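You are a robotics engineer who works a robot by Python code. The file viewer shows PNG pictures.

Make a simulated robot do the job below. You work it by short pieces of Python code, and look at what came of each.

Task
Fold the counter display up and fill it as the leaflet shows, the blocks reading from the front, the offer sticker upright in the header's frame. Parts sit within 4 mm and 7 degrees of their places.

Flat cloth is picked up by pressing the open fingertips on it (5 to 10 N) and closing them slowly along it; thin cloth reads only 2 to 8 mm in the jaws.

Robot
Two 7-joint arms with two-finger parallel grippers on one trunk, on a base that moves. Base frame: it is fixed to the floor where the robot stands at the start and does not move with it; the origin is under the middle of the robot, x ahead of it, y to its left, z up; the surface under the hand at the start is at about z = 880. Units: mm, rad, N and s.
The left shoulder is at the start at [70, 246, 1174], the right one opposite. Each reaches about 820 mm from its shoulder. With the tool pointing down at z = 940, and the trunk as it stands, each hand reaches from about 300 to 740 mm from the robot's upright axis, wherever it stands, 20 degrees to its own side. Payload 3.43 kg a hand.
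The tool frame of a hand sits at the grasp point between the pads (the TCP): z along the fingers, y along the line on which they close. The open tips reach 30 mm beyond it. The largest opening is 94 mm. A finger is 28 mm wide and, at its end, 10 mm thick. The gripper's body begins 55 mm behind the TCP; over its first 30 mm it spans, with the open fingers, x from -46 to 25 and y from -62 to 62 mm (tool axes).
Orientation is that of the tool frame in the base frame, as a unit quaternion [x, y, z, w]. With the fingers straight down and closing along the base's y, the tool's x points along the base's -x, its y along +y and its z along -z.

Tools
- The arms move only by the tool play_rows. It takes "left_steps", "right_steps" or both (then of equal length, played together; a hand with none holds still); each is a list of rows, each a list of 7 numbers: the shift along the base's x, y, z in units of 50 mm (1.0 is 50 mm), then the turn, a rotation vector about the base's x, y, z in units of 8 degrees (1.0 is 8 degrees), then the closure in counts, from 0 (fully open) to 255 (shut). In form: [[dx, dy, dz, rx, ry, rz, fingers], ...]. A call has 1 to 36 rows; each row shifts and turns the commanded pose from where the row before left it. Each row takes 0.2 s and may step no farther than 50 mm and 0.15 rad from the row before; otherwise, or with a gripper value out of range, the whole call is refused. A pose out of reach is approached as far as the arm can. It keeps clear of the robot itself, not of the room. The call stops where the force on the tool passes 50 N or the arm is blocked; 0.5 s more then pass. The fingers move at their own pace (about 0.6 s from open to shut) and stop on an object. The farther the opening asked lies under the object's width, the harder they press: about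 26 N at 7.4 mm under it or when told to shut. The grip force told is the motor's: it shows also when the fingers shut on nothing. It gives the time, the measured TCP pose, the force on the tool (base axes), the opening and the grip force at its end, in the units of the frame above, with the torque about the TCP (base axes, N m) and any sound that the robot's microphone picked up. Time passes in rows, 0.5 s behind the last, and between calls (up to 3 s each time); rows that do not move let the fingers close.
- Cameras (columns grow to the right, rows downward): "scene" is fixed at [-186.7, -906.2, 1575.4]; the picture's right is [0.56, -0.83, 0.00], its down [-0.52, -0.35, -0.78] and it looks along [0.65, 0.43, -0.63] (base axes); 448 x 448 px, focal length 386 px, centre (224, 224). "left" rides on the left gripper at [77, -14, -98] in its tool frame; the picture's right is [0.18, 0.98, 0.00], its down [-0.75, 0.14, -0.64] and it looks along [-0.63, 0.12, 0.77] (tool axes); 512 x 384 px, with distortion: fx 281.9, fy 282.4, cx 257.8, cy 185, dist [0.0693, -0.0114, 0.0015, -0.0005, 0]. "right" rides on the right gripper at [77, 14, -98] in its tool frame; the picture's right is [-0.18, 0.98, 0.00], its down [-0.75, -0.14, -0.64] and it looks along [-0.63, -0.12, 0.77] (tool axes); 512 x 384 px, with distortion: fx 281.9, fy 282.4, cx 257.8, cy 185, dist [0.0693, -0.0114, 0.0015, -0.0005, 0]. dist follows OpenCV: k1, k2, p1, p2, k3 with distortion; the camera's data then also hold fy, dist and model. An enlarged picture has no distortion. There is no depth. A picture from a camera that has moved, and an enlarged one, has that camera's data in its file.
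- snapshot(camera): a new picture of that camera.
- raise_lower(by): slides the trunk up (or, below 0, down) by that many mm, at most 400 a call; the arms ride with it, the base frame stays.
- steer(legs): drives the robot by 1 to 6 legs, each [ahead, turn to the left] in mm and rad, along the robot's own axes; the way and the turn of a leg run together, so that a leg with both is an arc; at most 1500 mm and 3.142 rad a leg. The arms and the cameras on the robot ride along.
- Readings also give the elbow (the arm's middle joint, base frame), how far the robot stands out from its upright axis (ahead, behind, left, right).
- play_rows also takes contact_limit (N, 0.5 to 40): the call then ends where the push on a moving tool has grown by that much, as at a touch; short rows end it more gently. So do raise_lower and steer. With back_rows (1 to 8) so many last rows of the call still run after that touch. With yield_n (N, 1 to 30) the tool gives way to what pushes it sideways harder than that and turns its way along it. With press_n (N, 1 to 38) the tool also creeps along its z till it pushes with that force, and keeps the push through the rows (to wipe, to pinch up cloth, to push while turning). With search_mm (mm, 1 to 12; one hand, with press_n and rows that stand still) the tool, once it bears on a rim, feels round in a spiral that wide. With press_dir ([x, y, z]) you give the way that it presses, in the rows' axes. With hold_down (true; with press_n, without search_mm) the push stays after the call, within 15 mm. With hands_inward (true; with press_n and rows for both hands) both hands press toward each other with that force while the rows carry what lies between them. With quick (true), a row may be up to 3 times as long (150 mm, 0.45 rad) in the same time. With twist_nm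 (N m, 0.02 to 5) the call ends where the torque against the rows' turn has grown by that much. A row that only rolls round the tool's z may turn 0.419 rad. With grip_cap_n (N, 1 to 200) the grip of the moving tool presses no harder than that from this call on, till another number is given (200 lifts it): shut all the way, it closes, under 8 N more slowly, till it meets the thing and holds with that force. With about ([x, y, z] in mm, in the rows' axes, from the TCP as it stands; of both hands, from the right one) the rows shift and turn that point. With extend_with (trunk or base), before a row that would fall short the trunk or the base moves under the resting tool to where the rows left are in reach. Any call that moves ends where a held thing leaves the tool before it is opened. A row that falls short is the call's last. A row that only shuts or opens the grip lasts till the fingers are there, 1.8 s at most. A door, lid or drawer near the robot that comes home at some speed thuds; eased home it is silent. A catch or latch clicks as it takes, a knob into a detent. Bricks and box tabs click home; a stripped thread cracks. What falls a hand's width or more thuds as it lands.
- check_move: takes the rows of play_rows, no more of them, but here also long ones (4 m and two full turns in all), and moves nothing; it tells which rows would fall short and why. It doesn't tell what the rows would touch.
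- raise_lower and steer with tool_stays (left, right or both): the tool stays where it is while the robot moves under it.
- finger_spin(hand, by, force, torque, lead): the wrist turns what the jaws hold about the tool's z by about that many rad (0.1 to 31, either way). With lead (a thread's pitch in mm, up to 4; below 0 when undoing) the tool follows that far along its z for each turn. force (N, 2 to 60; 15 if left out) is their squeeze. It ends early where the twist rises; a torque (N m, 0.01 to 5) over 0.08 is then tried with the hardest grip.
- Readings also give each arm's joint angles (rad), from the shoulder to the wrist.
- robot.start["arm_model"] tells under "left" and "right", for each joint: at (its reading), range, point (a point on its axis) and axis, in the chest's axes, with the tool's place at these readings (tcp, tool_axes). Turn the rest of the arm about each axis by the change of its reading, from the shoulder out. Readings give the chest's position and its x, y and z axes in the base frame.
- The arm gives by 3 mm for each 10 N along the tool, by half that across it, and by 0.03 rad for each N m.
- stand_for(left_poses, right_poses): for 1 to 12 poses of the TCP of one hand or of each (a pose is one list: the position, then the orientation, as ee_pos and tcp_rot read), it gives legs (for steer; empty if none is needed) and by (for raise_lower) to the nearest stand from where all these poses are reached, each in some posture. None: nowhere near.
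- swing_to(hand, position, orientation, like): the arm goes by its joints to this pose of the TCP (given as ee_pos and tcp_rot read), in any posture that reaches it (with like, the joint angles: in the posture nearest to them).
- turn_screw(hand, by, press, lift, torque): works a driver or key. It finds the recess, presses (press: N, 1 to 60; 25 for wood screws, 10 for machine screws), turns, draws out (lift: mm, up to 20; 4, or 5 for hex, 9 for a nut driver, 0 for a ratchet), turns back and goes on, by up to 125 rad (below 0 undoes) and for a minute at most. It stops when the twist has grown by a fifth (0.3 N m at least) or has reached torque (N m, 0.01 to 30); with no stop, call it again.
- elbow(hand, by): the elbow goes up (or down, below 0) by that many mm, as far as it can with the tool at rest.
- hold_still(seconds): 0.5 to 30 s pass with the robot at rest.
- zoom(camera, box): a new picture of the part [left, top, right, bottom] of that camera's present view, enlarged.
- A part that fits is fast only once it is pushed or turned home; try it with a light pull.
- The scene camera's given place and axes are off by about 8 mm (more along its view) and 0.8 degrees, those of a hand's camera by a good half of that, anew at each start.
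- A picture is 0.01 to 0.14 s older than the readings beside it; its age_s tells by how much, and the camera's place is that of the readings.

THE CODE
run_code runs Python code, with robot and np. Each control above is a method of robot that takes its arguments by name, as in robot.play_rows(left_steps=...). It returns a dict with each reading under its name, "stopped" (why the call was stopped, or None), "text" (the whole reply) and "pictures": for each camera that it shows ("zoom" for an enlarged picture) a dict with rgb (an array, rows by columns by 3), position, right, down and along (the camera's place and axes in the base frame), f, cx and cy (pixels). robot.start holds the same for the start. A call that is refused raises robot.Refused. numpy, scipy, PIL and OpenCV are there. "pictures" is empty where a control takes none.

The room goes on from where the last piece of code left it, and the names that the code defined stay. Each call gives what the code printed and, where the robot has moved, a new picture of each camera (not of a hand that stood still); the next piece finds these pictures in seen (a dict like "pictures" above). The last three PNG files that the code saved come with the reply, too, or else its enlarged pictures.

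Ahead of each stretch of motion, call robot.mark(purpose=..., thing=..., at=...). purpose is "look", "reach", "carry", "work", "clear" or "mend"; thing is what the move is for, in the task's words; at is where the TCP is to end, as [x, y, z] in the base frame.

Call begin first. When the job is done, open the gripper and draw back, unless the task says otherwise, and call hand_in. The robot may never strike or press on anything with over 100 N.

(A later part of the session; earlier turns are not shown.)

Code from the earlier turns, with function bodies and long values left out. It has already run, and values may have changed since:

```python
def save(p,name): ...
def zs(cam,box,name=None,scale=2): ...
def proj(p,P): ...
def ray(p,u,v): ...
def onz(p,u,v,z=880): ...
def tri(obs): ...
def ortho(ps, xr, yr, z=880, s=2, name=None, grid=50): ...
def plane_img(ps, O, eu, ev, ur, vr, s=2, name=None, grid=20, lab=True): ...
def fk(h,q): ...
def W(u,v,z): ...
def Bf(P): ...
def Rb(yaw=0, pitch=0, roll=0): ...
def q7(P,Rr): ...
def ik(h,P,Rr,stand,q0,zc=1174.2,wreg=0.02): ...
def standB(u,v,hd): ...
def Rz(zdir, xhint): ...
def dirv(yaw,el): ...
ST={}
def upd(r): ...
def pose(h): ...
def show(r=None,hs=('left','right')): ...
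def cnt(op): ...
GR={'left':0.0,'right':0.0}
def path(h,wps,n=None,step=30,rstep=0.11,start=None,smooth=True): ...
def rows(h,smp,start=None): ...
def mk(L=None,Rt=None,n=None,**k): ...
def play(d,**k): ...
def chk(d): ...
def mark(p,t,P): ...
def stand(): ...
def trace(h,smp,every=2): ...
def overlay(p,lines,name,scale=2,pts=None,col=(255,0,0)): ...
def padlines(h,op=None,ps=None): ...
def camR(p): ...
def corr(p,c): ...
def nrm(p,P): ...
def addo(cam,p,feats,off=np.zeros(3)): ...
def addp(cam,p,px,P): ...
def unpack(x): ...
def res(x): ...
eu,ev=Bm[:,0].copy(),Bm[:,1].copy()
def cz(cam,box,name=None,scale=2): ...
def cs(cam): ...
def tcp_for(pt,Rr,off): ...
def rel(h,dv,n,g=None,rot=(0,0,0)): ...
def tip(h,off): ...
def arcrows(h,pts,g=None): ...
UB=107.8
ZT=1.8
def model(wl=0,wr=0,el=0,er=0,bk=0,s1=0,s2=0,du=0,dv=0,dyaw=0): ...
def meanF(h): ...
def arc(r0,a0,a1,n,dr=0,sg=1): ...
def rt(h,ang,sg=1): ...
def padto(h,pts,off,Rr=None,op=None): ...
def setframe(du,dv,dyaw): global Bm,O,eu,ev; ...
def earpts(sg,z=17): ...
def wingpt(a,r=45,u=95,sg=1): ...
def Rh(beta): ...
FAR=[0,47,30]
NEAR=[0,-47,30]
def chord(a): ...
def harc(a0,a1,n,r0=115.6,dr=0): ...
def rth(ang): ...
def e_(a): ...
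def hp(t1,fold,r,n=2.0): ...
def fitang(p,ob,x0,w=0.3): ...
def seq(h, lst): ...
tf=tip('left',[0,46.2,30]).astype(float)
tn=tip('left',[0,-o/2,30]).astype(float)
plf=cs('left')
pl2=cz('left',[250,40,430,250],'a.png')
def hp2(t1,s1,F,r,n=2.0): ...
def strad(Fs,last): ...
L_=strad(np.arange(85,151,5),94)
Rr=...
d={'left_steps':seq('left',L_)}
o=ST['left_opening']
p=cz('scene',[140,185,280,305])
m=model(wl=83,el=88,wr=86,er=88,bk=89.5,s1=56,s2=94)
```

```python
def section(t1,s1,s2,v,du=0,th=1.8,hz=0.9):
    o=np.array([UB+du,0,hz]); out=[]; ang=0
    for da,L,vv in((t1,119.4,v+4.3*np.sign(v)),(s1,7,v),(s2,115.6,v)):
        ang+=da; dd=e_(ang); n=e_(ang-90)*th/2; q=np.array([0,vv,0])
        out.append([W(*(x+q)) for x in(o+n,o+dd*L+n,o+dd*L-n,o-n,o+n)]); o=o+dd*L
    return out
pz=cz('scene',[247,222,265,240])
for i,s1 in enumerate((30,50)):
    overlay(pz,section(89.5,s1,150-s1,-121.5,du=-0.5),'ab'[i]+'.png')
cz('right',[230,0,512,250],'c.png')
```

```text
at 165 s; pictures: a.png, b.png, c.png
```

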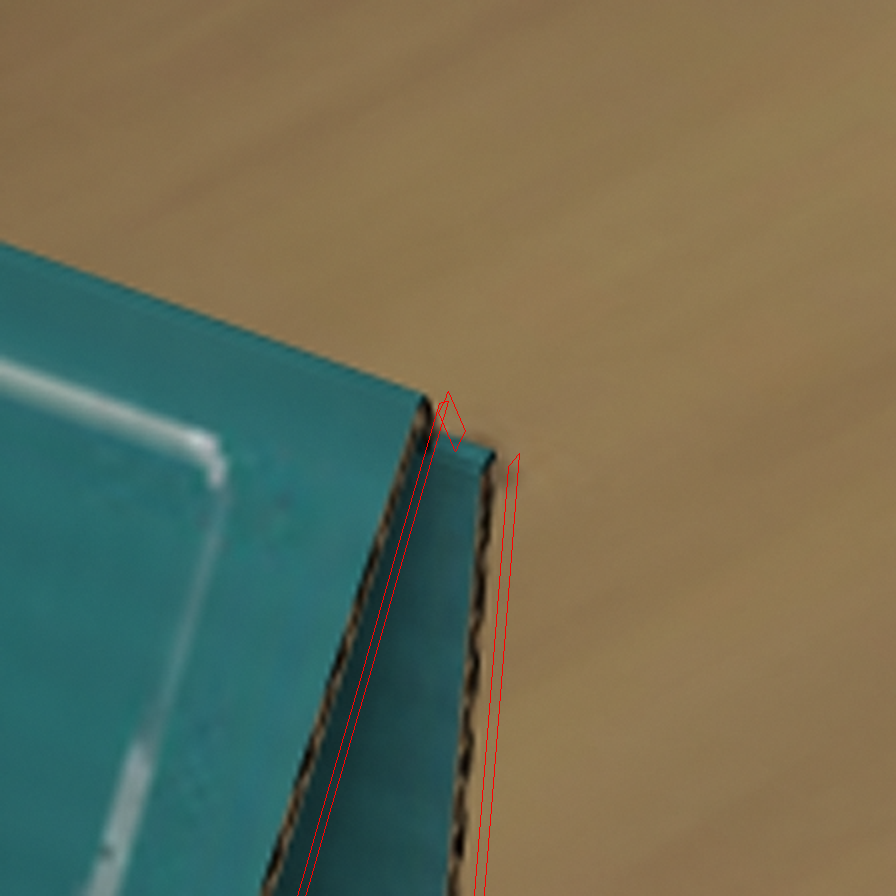

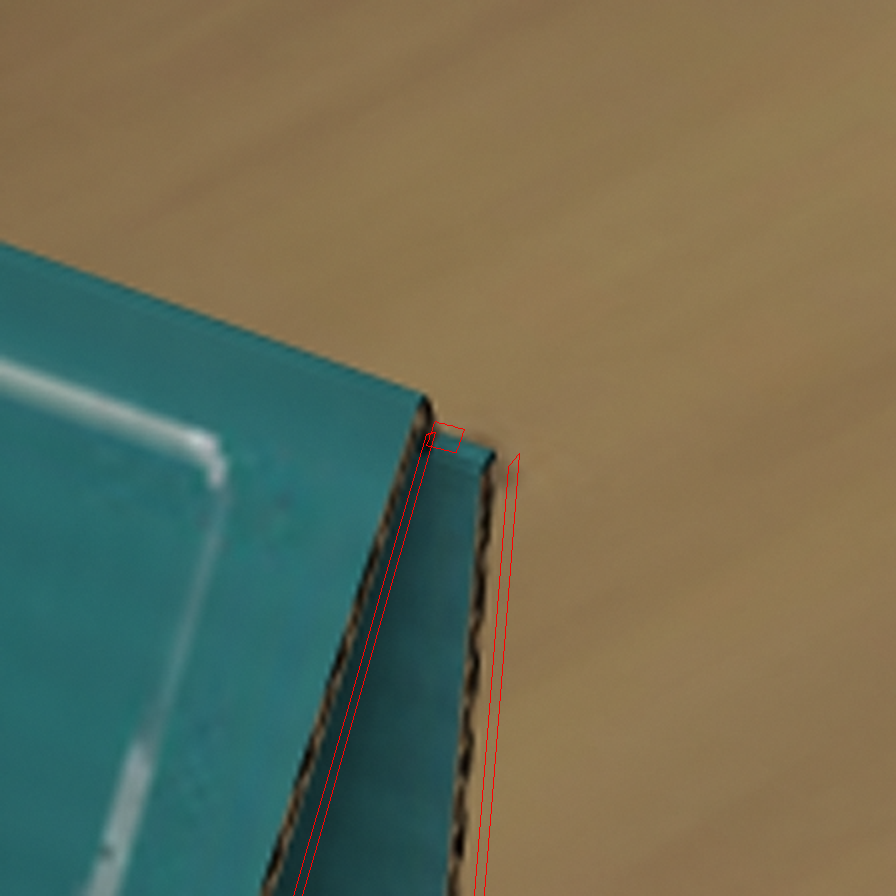

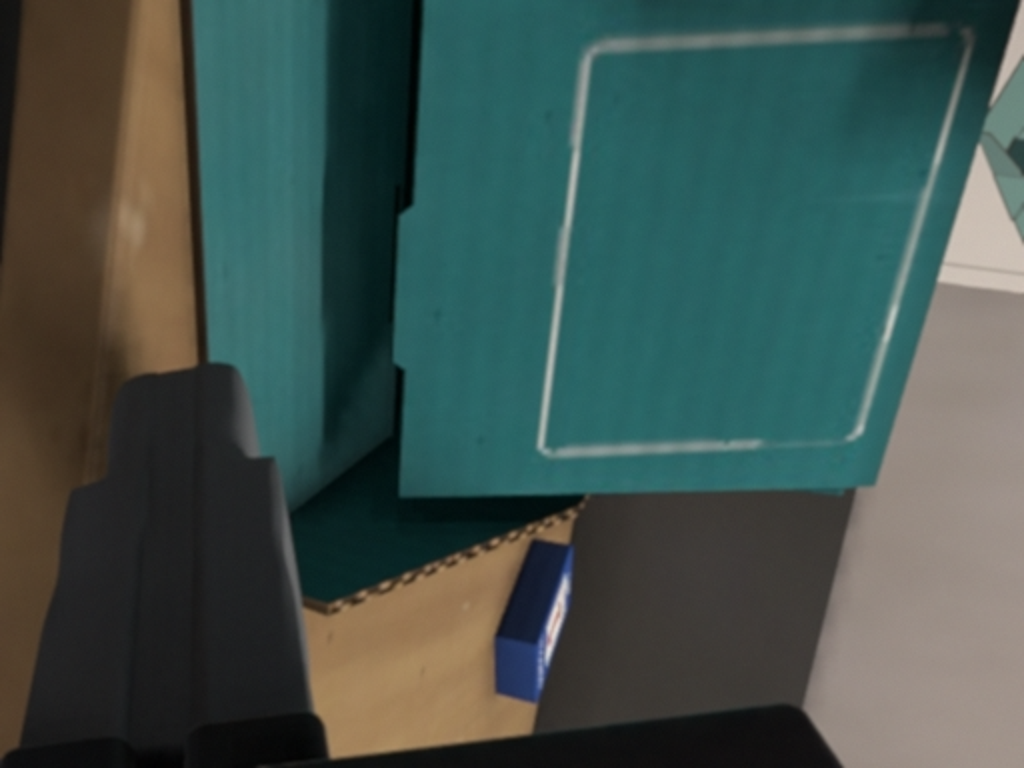

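```python
Rr=Rh(0); L_=[]
for un,z in ((68.5,57),(74,54),(80,51.5),(86,49.5),(92,48),(98,47.3)):
    op=110.8-un; L_.append((tcp_for((un,-2,z),Rr,[0,-op/2,30]),Rr,op))
mark('work','fold the header over',L_[-1][0])
d={'left_steps':seq('left',L_)}; d['left_steps']+=[[0,0,0,0,0,0,d['left_steps'][-1][6]]]*3
r=play(d,contact_limit=12); o=ST['left_opening']; print(tip('left',[0,-o/2,30]),tip('left',[0,o/2,30]),meanF('left')); print(r['text'][-400:])
p=cz('scene',[140,185,280,305]); m=model(wl=83,el=88,wr=86,er=88,bk=90,s1=90,s2=90); overlay(p,list(m.values()),'b.png')
pz=cz('scene',[245,222,265,242]); overlay(pz,section(90,55,123,-121.5,du=-1.5),'a.png')
cz('right',[230,0,512,250],'c.png')
```

```text
t 167.2 stopped: stopped in row 9 (left hand): the held thing left the tool; the commanded pose is now the measured one | ['left_mean force: [-1.7, 0.81, 6.21]', 'right_mean force: [0.09, -0.03, 0.27]']
left uvz [103.9   0.2  77.6] z [-0.001  0.001 -1.   ] x [0. 1. 0.] F [-0.3  0.9  0.1] T [0.01 0.05 0.01] op 14.5 g 3.6 q [ 2.47  0.36  0.57  2.14 -0.69 -0.91  0.57]
[96.65  0.23 47.61] [111.15   0.21  47.59] [-1.64  0.93  6.21]
142]
trunk travel left (down, up): [-753.0, 87.0]
robot x, y, heading: [30.8, -276.2, -0.78]
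stands out: [459.0, 272.0, 405.0, 568.0]
chest position: [29.3, -274.1, 1172.1]
chest axes: [[0.7131, -0.7011, -0.0002], [0.7011, 0.7131, 0.0], [0.0001, -0.0001, 1.0]]
stops so far: 1, the hardest at 67 N
stopped in row 9 (left hand): the held thing left the tool; the commanded pose is now the measured one
at 167 s; pictures: scene, left, b.png, a.png, c.png
```

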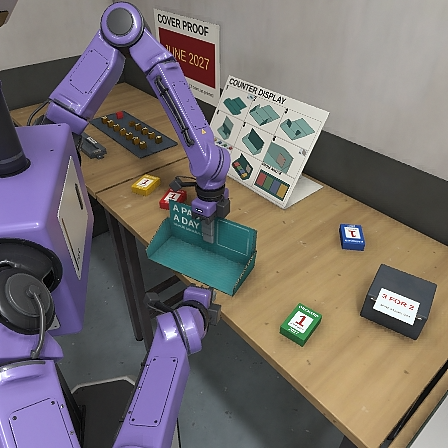

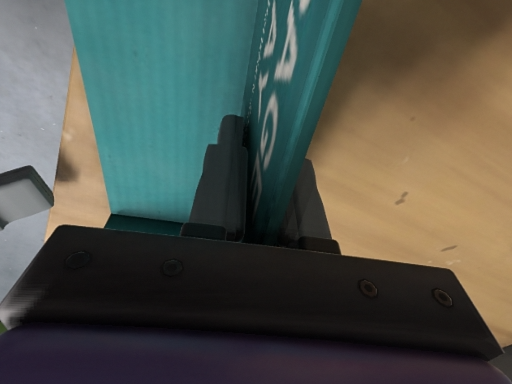

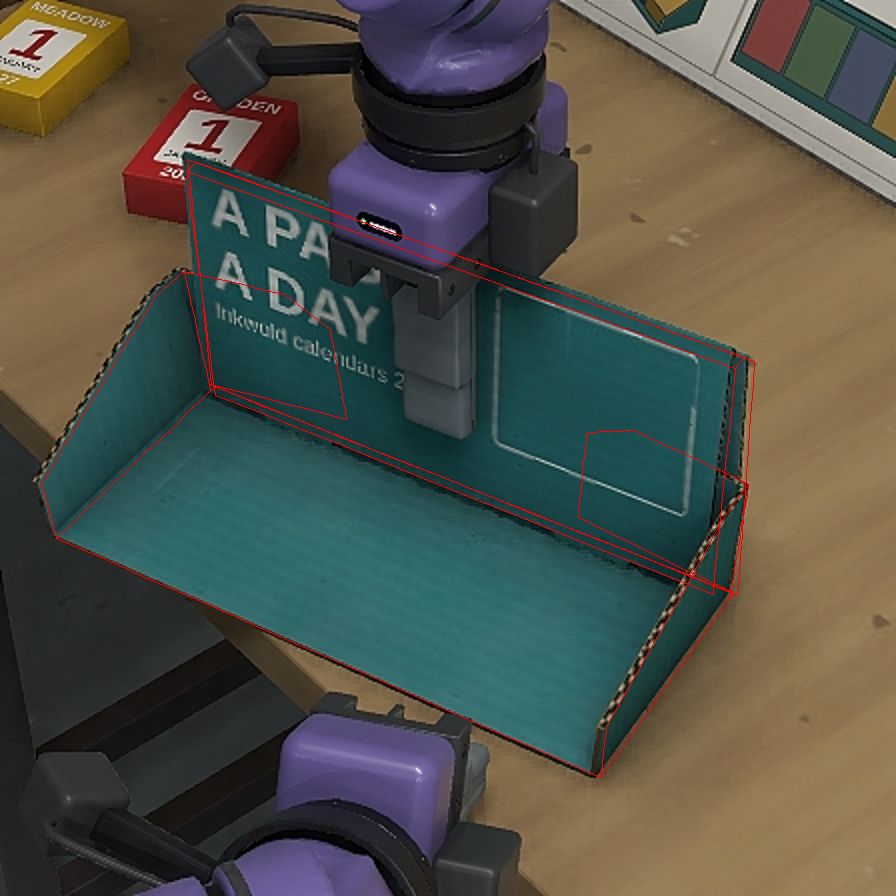

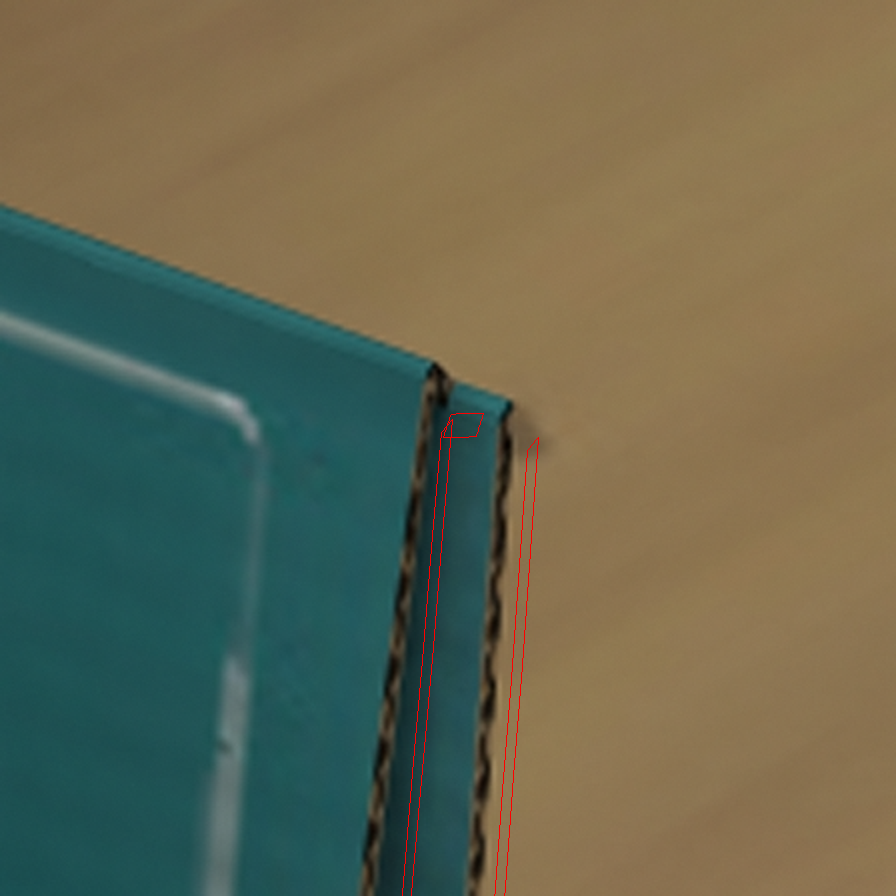

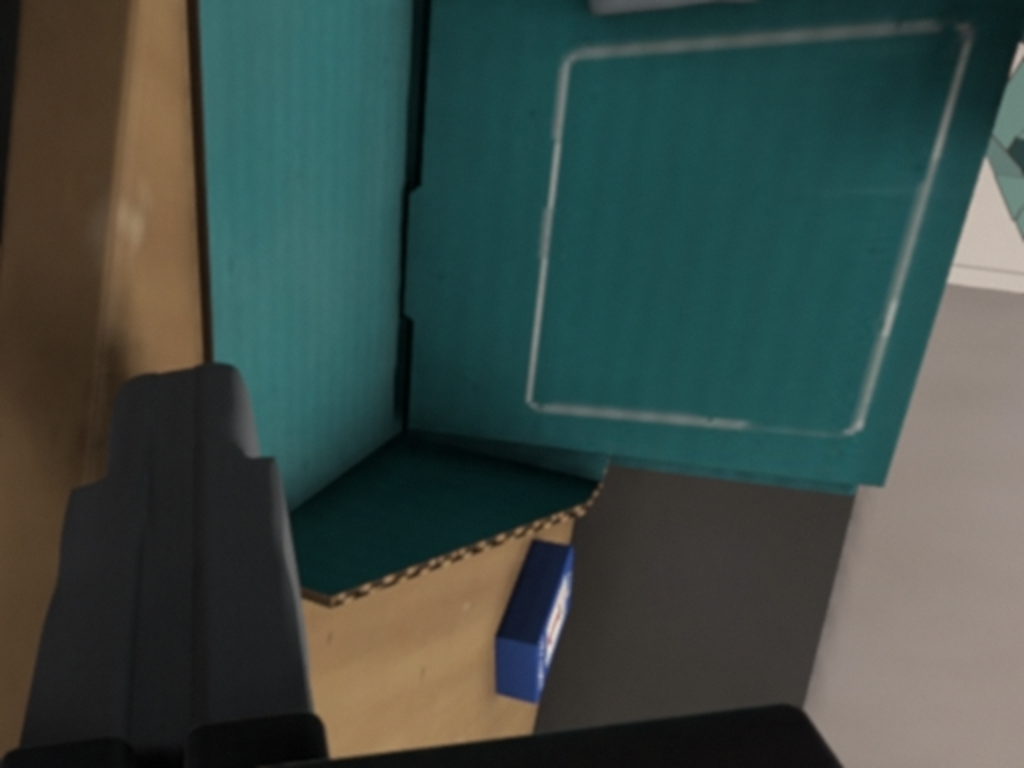

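```python
def secs(t1,s1,s2,du=0,dv=0):
    out=[]
    for v in(121.5,-121.5): out+=[np.array(x)+ev*dv for x in section(t1,s1,s2,v,du)]
    return out
pa=cz('scene',[225,225,270,305]); m=model(wl=83,el=88,wr=86,er=88,bk=90,s1=35,s2=140,du=-1.5); 
overlay(pa,secs(90,35,140,-1.5)+[m['floor'],m['wingR']],'a.png')
pb=cz('left',[200,0,380,245]); save(pb,'c.png'); overlay(pb,[m[k] for k in('floor','back','spine','head')],'b.png')
pc=cz('scene',[160,215,235,275],'c.png')
```

```text
at 167 s; pictures: a.png, b.png, c.png
```

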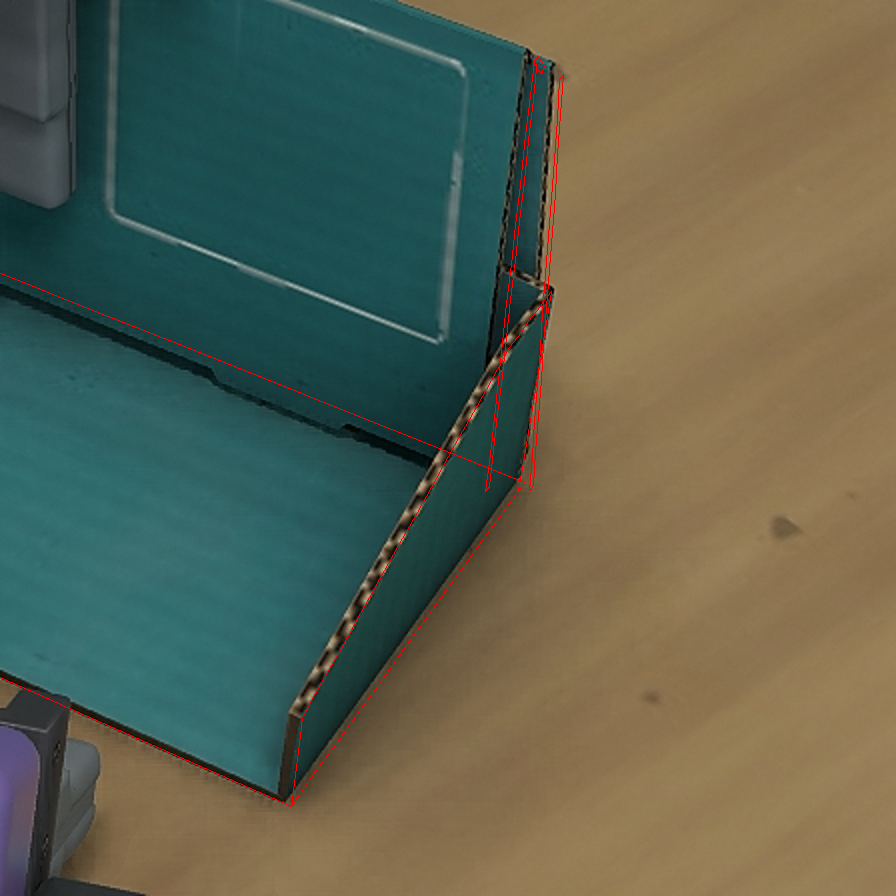

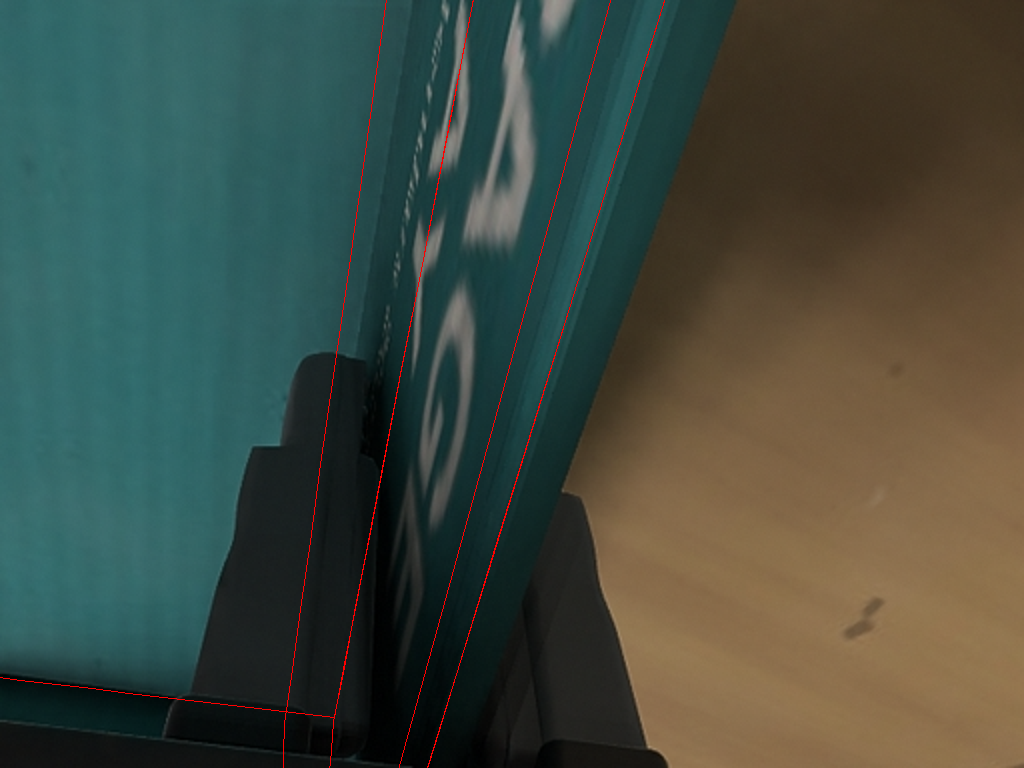

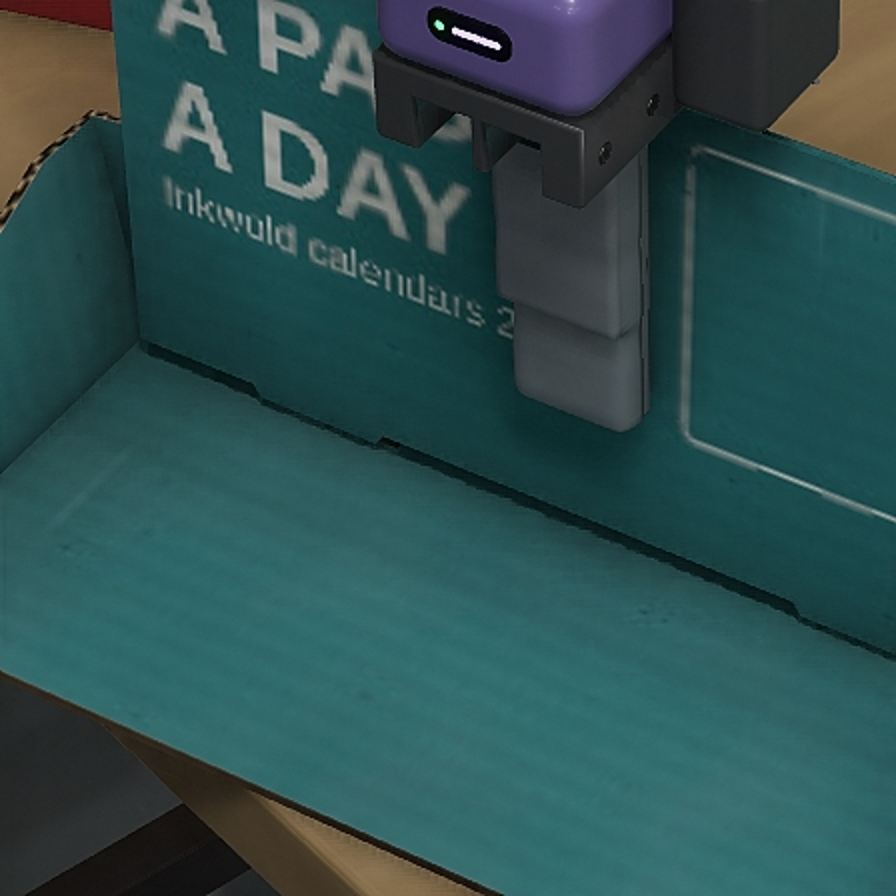

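```python
mark('work','seat the header tabs in the slots',W(105.8,0,67))
g=round(cnt(8.6)); GR['left']=g
r=play({'left_steps':rel('left',[1.8,0,0],2,g=g)+rel('left',[0,0,0],3,g=g)}); o=ST['left_opening']; print(tip('left',[0,-o/2,30]),tip('left',[0,o/2,30]),meanF('left'))
cz('scene',[160,215,235,275],'a.png')
r=play({'left_steps':rel('left',[0,0,0],10,g=g)},press_n=25); o=ST['left_opening']; print(tip('left',[0,-o/2,30]),tip('left',[0,o/2,30])); print(r['text'][-300:])
cz('scene',[160,215,235,275],'b.png')
pz=cz('scene',[245,222,265,242],'c.png')
```

```text
t 168.3 stopped: None | ['left_mean force: [-0.12, -0.01, 0.24]', 'right_mean force: [0.26, -0.12, 0.06]']
left uvz [106.6  -1.1  77.8] z [-0.001  0.001 -1.   ] x [0. 1. 0.] F [-0.5  0.3 -0.2] T [-0.03  0.01 -0.02] op 12.3 g 13.6 q [ 2.47  0.36  0.56  2.14 -0.7  -0.91  0.56]
[100.37  -1.06  47.81] [112.67  -1.08  47.79] [-0.12 -0.    0.24]
t 170.7 stopped: None | ['left_mean force: [2.83, 1.28, 18.82]', 'right_mean force: [0.06, -0.02, 0.0]']
left uvz [106.1  -1.4  71.1] z [-0.002 -0.007 -1.   ] x [ 0.    1.   -0.01] F [ 3.6 -0.2 22.9] T [0.01 0.12 0.02] op 13.0 g 15.3 q [ 2.46  0.35  0.56  2.13 -0.71 -0.88  0.56]
[99.59 -1.57 41.11] [112.59  -1.61  41.09]
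4, -3.142]
trunk travel left (down, up): [-753.0, 87.0]
robot x, y, heading: [30.8, -276.2, -0.78]
stands out: [459.0, 272.0, 403.0, 568.0]
chest position: [27.9, -273.4, 1173.6]
chest axes: [[0.713, -0.7012, 0.0016], [0.7012, 0.713, 0.0], [-0.0012, 0.0011, 1.0]]
stops so far: 1, the hardest at 67 N
at 171 s; pictures: scene, left, a.png, b.png, c.png
```

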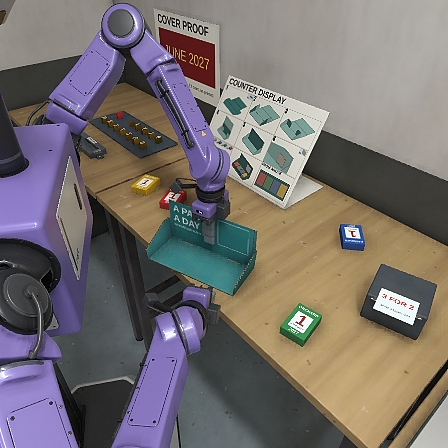

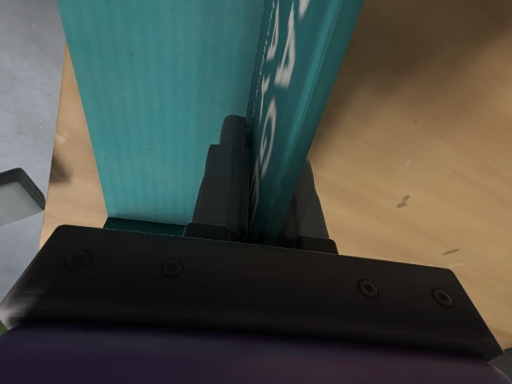

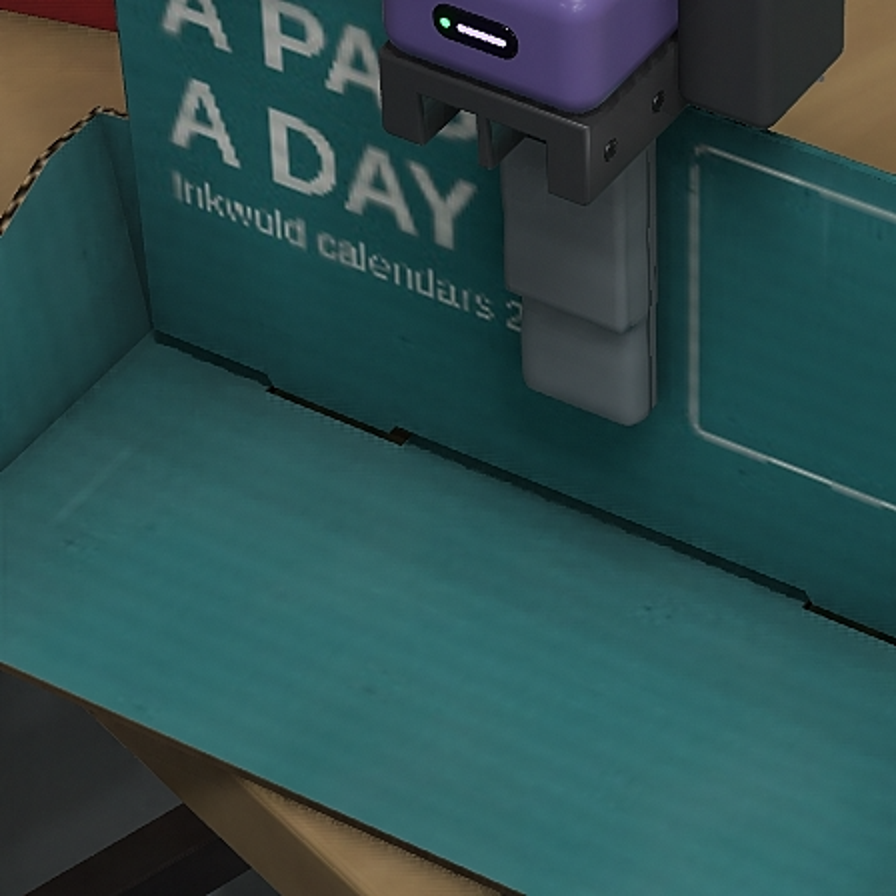

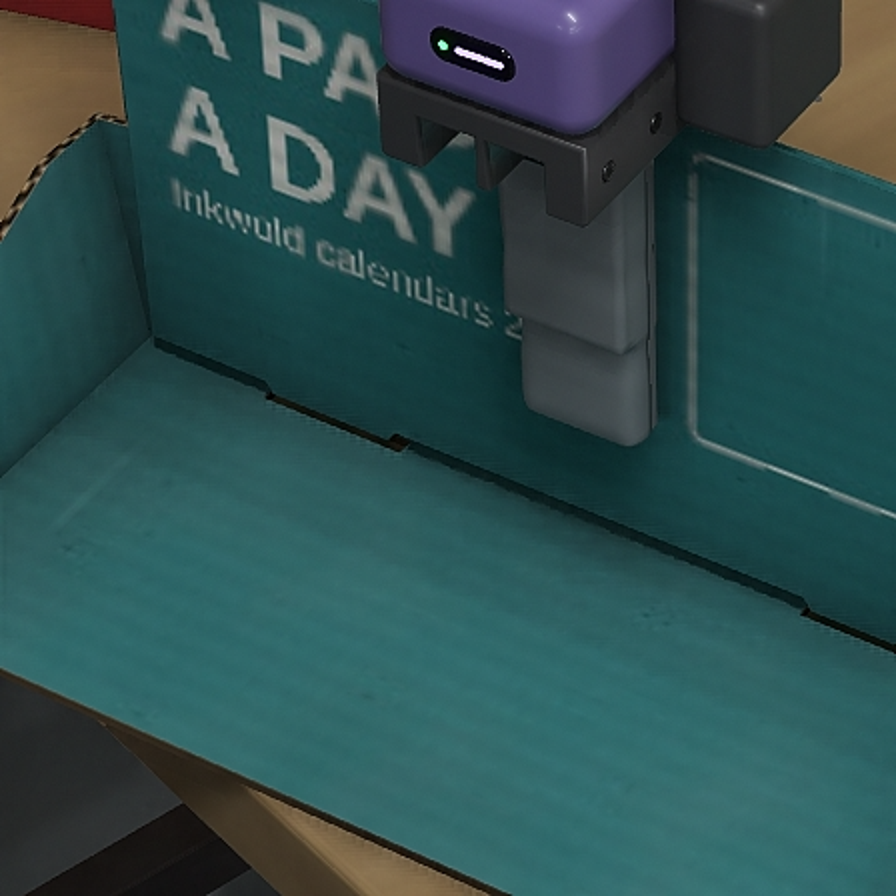

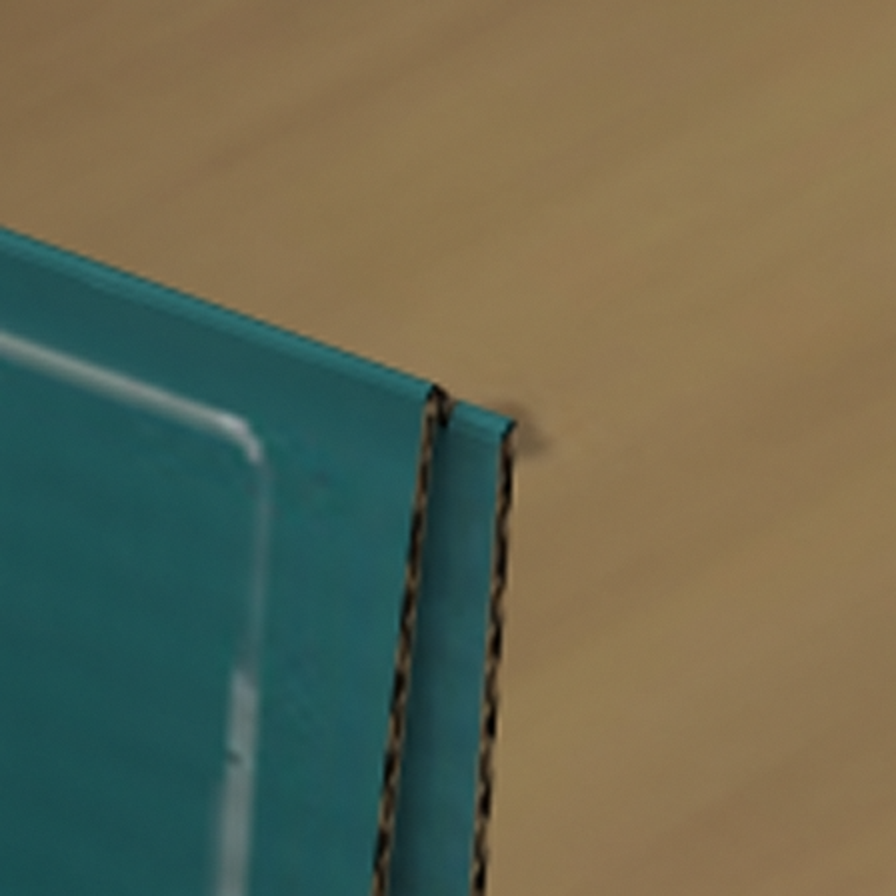

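```python
cz('right',[290,30,380,150],'a.png')
cz('scene',[205,255,245,285],'b.png')
pb=cz('left',[200,0,380,245],'c.png')
```

```text
at 171 s; pictures: a.png, b.png, c.png
```

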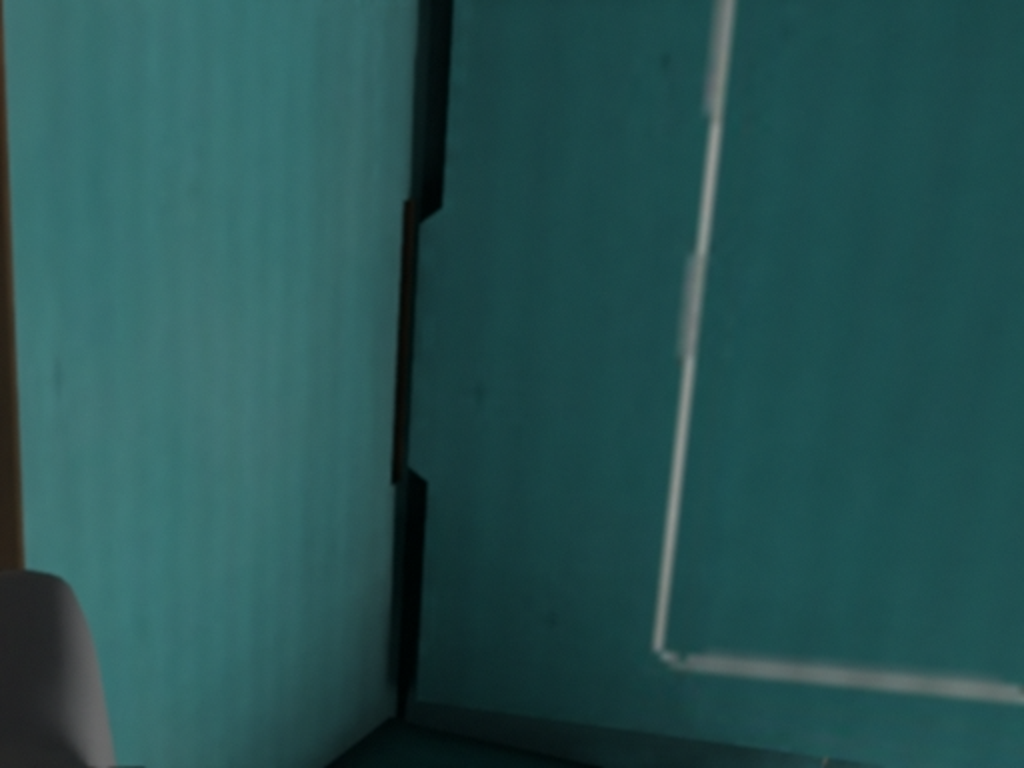

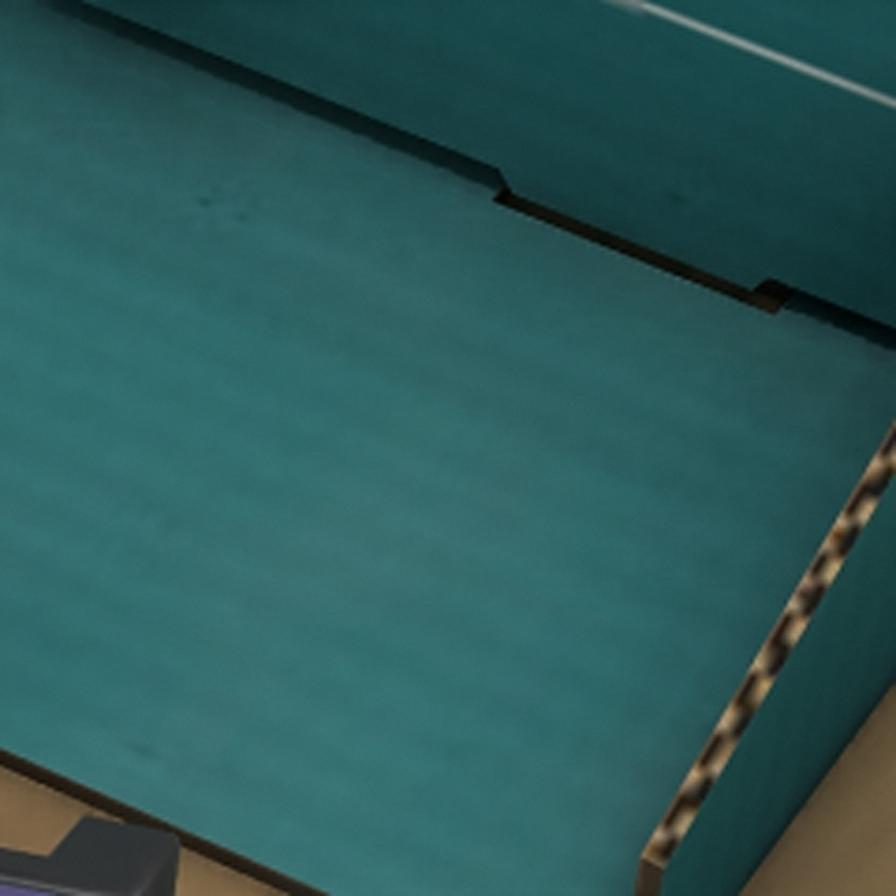

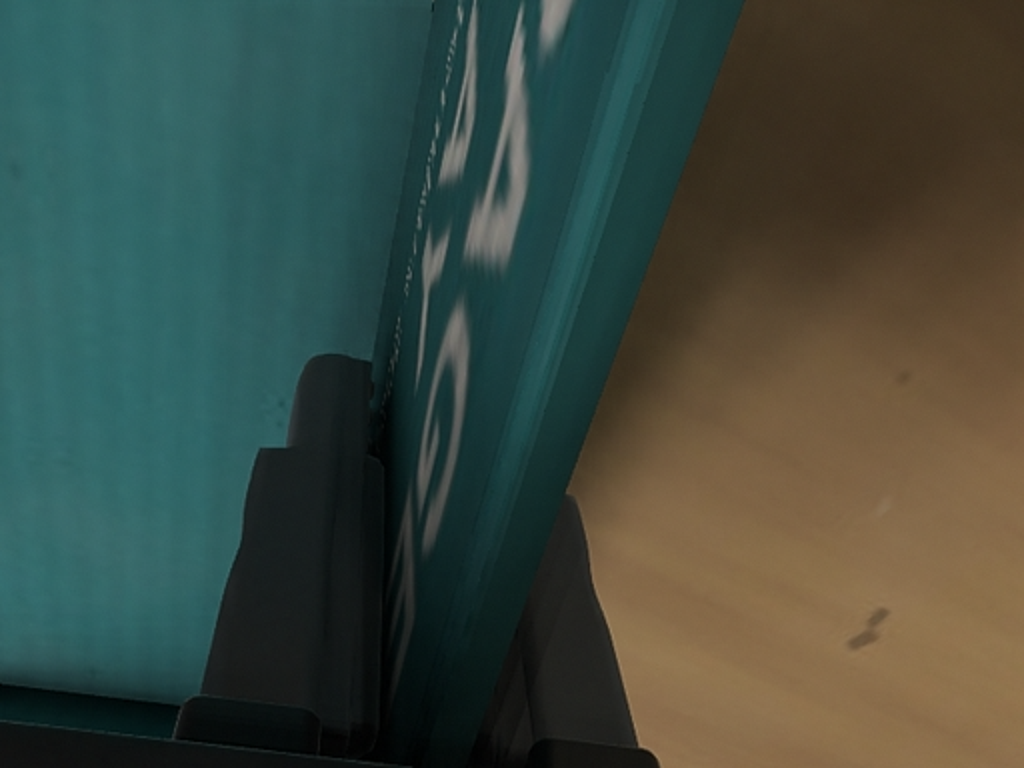

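```python
g=round(cnt(11.7)); GR['left']=g
r=play({'left_steps':rel('left',[0,0,0],14,g=g)},press_n=38); o=ST['left_opening']; print(tip('left',[0,-o/2,30]),tip('left',[0,o/2,30])); print(r['text'][-200:])
cz('right',[290,30,380,150],'a.png')
cz('scene',[205,255,245,285],'b.png')
pz=cz('scene',[245,222,265,242],'c.png')
```

```text
t 174.2 stopped: None | ['left_mean force: [2.76, 2.36, 35.58]', 'right_mean force: [0.04, -0.05, 0.12]']
left uvz [104.6  -0.3  63.9] z [ 0.008 -0.    -1.   ] x [ 0.  1. -0.] F [ 1.4  5.3 37.7] T [-0.52 -0.   -0.05] op 14.0 g 6.3 q [ 2.44  0.33  0.55  2.12 -0.73 -0.86  0.57]
[97.87 -0.26 33.84] [111.87  -0.3   33.96]
 out: [458.0, 272.0, 395.0, 569.0]
chest position: [26.2, -271.0, 1173.5]
chest axes: [[0.7131, -0.7011, 0.0032], [0.7011, 0.7131, 0.0006], [-0.0027, 0.0018, 1.0]]
stops so far: 1, the hardest at 67 N
at 174 s; pictures: scene, left, a.png, b.png, c.png
```

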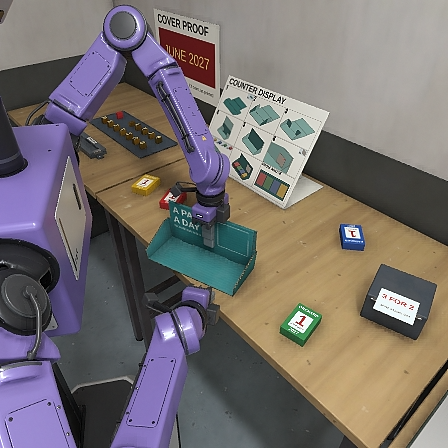

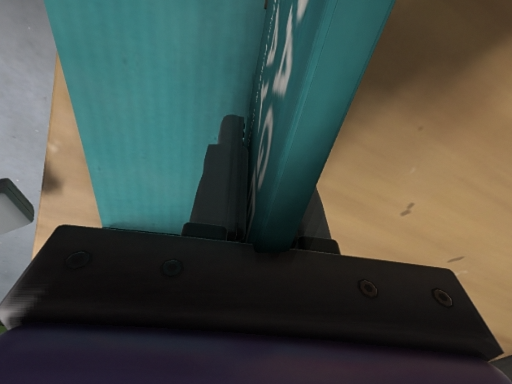

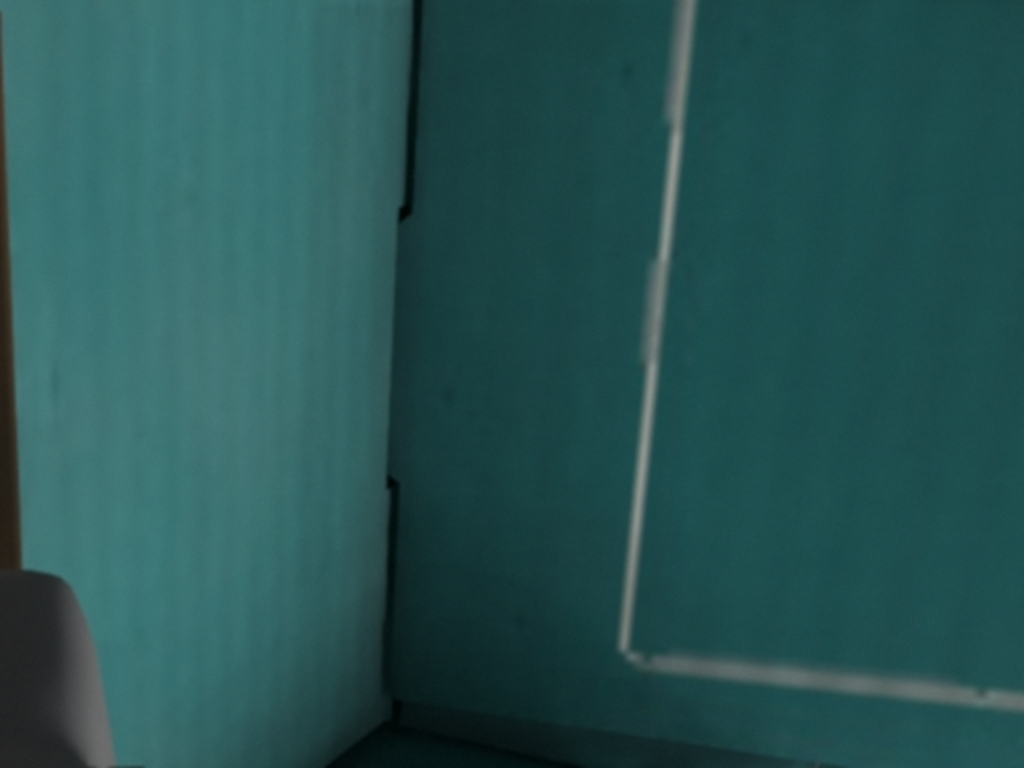

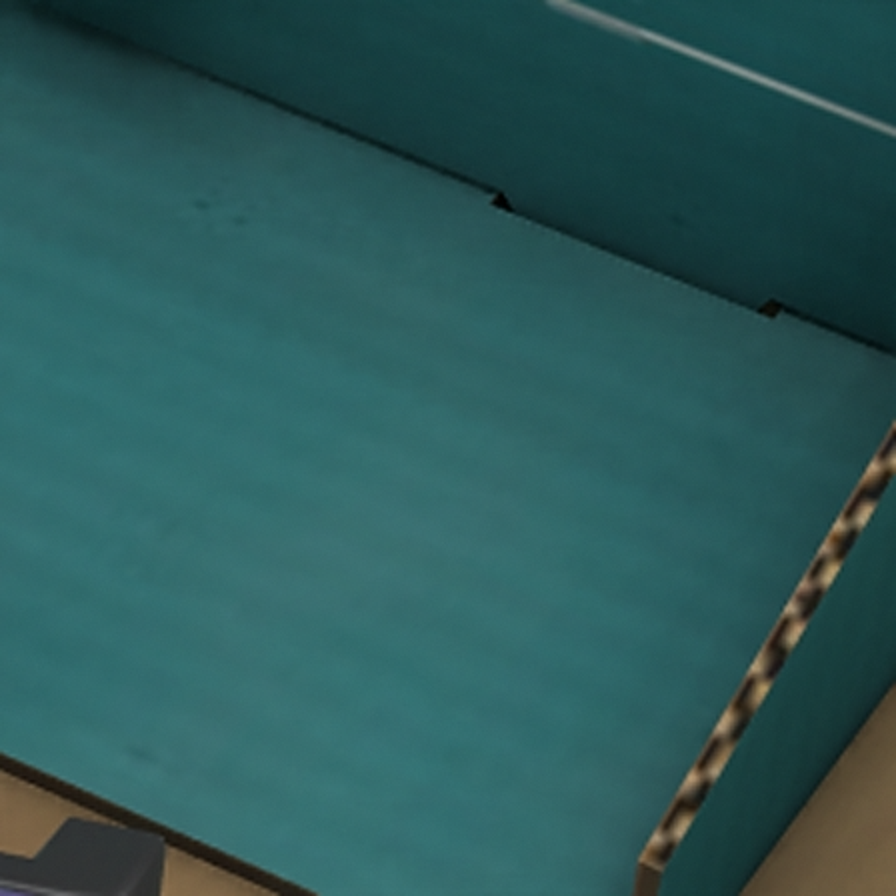

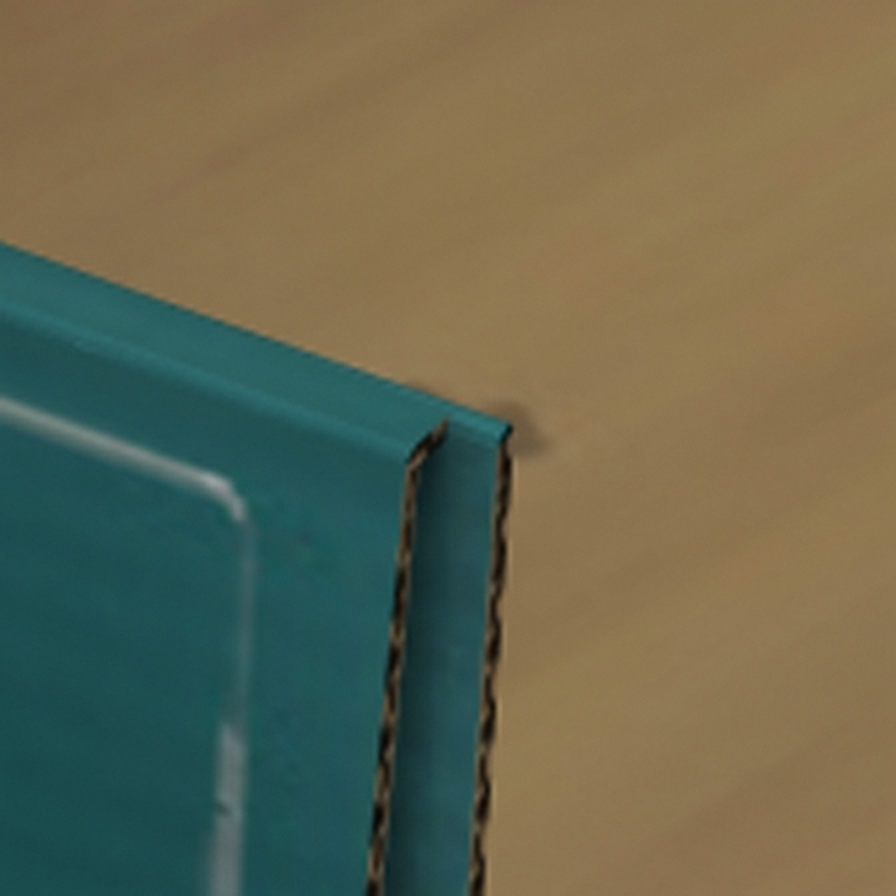

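```python
print(r['text'])
cz('scene',[165,238,215,275],'a.png')
p=cz('scene',[140,185,280,305]); m=model(wl=90,el=90,wr=90,er=90,bk=90,s1=90,s2=90,du=-0.5,dv=1.5); overlay(p,[m[k] for k in('floor','wingL','wingR','back','head')],'b.png')
```

```text
time_s: 174.2
left_ee_pos: [407.4, -463.5, 944.5]
left_tcp_rot: [0.683, 0.73, 0.003, 0.003]
left_wrist_force: [1.0, 5.4, 37.7]
left_mean force: [2.76, 2.36, 35.58]
left_wrist_torque: [-0.52, -0.04, -0.05]
left_opening: 14.0
left_gripper_force: 6.3
left_joint angles: [2.436, 0.328, 0.545, 2.124, -0.731, -0.859, 0.567]
left_elbow: [450.4, -231.0, 1370.5]
right_ee_pos: [249.0, -561.0, 914.9]
right_tcp_rot: [0.497, 0.709, 0.409, 0.288]
right_wrist_force: [0.5, 0.1, 0.0]
right_mean force: [0.04, -0.05, 0.12]
right_wrist_torque: [-0.01, 0.0, 0.0]
right_opening: 0.0
right_gripper_force: 20.2
right_joint angles: [0.621, 1.175, 1.88, 2.424, -2.344, -0.487, 1.965]
right_elbow: [-211.1, -741.8, 1067.3]
left joints allow a turn about the tool's z of: [4.014, -2.967]
trunk travel left (down, up): [-753.0, 87.0]
robot x, y, heading: [30.7, -276.2, -0.78]
stands out: [458.0, 272.0, 395.0, 569.0]
chest position: [26.2, -271.0, 1173.5]
chest axes: [[0.7131, -0.7011, 0.0032], [0.7011, 0.7131, 0.0006], [-0.0027, 0.0018, 1.0]]
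stops so far: 1, the hardest at 67 N
at 174 s; pictures: a.png, b.png
```

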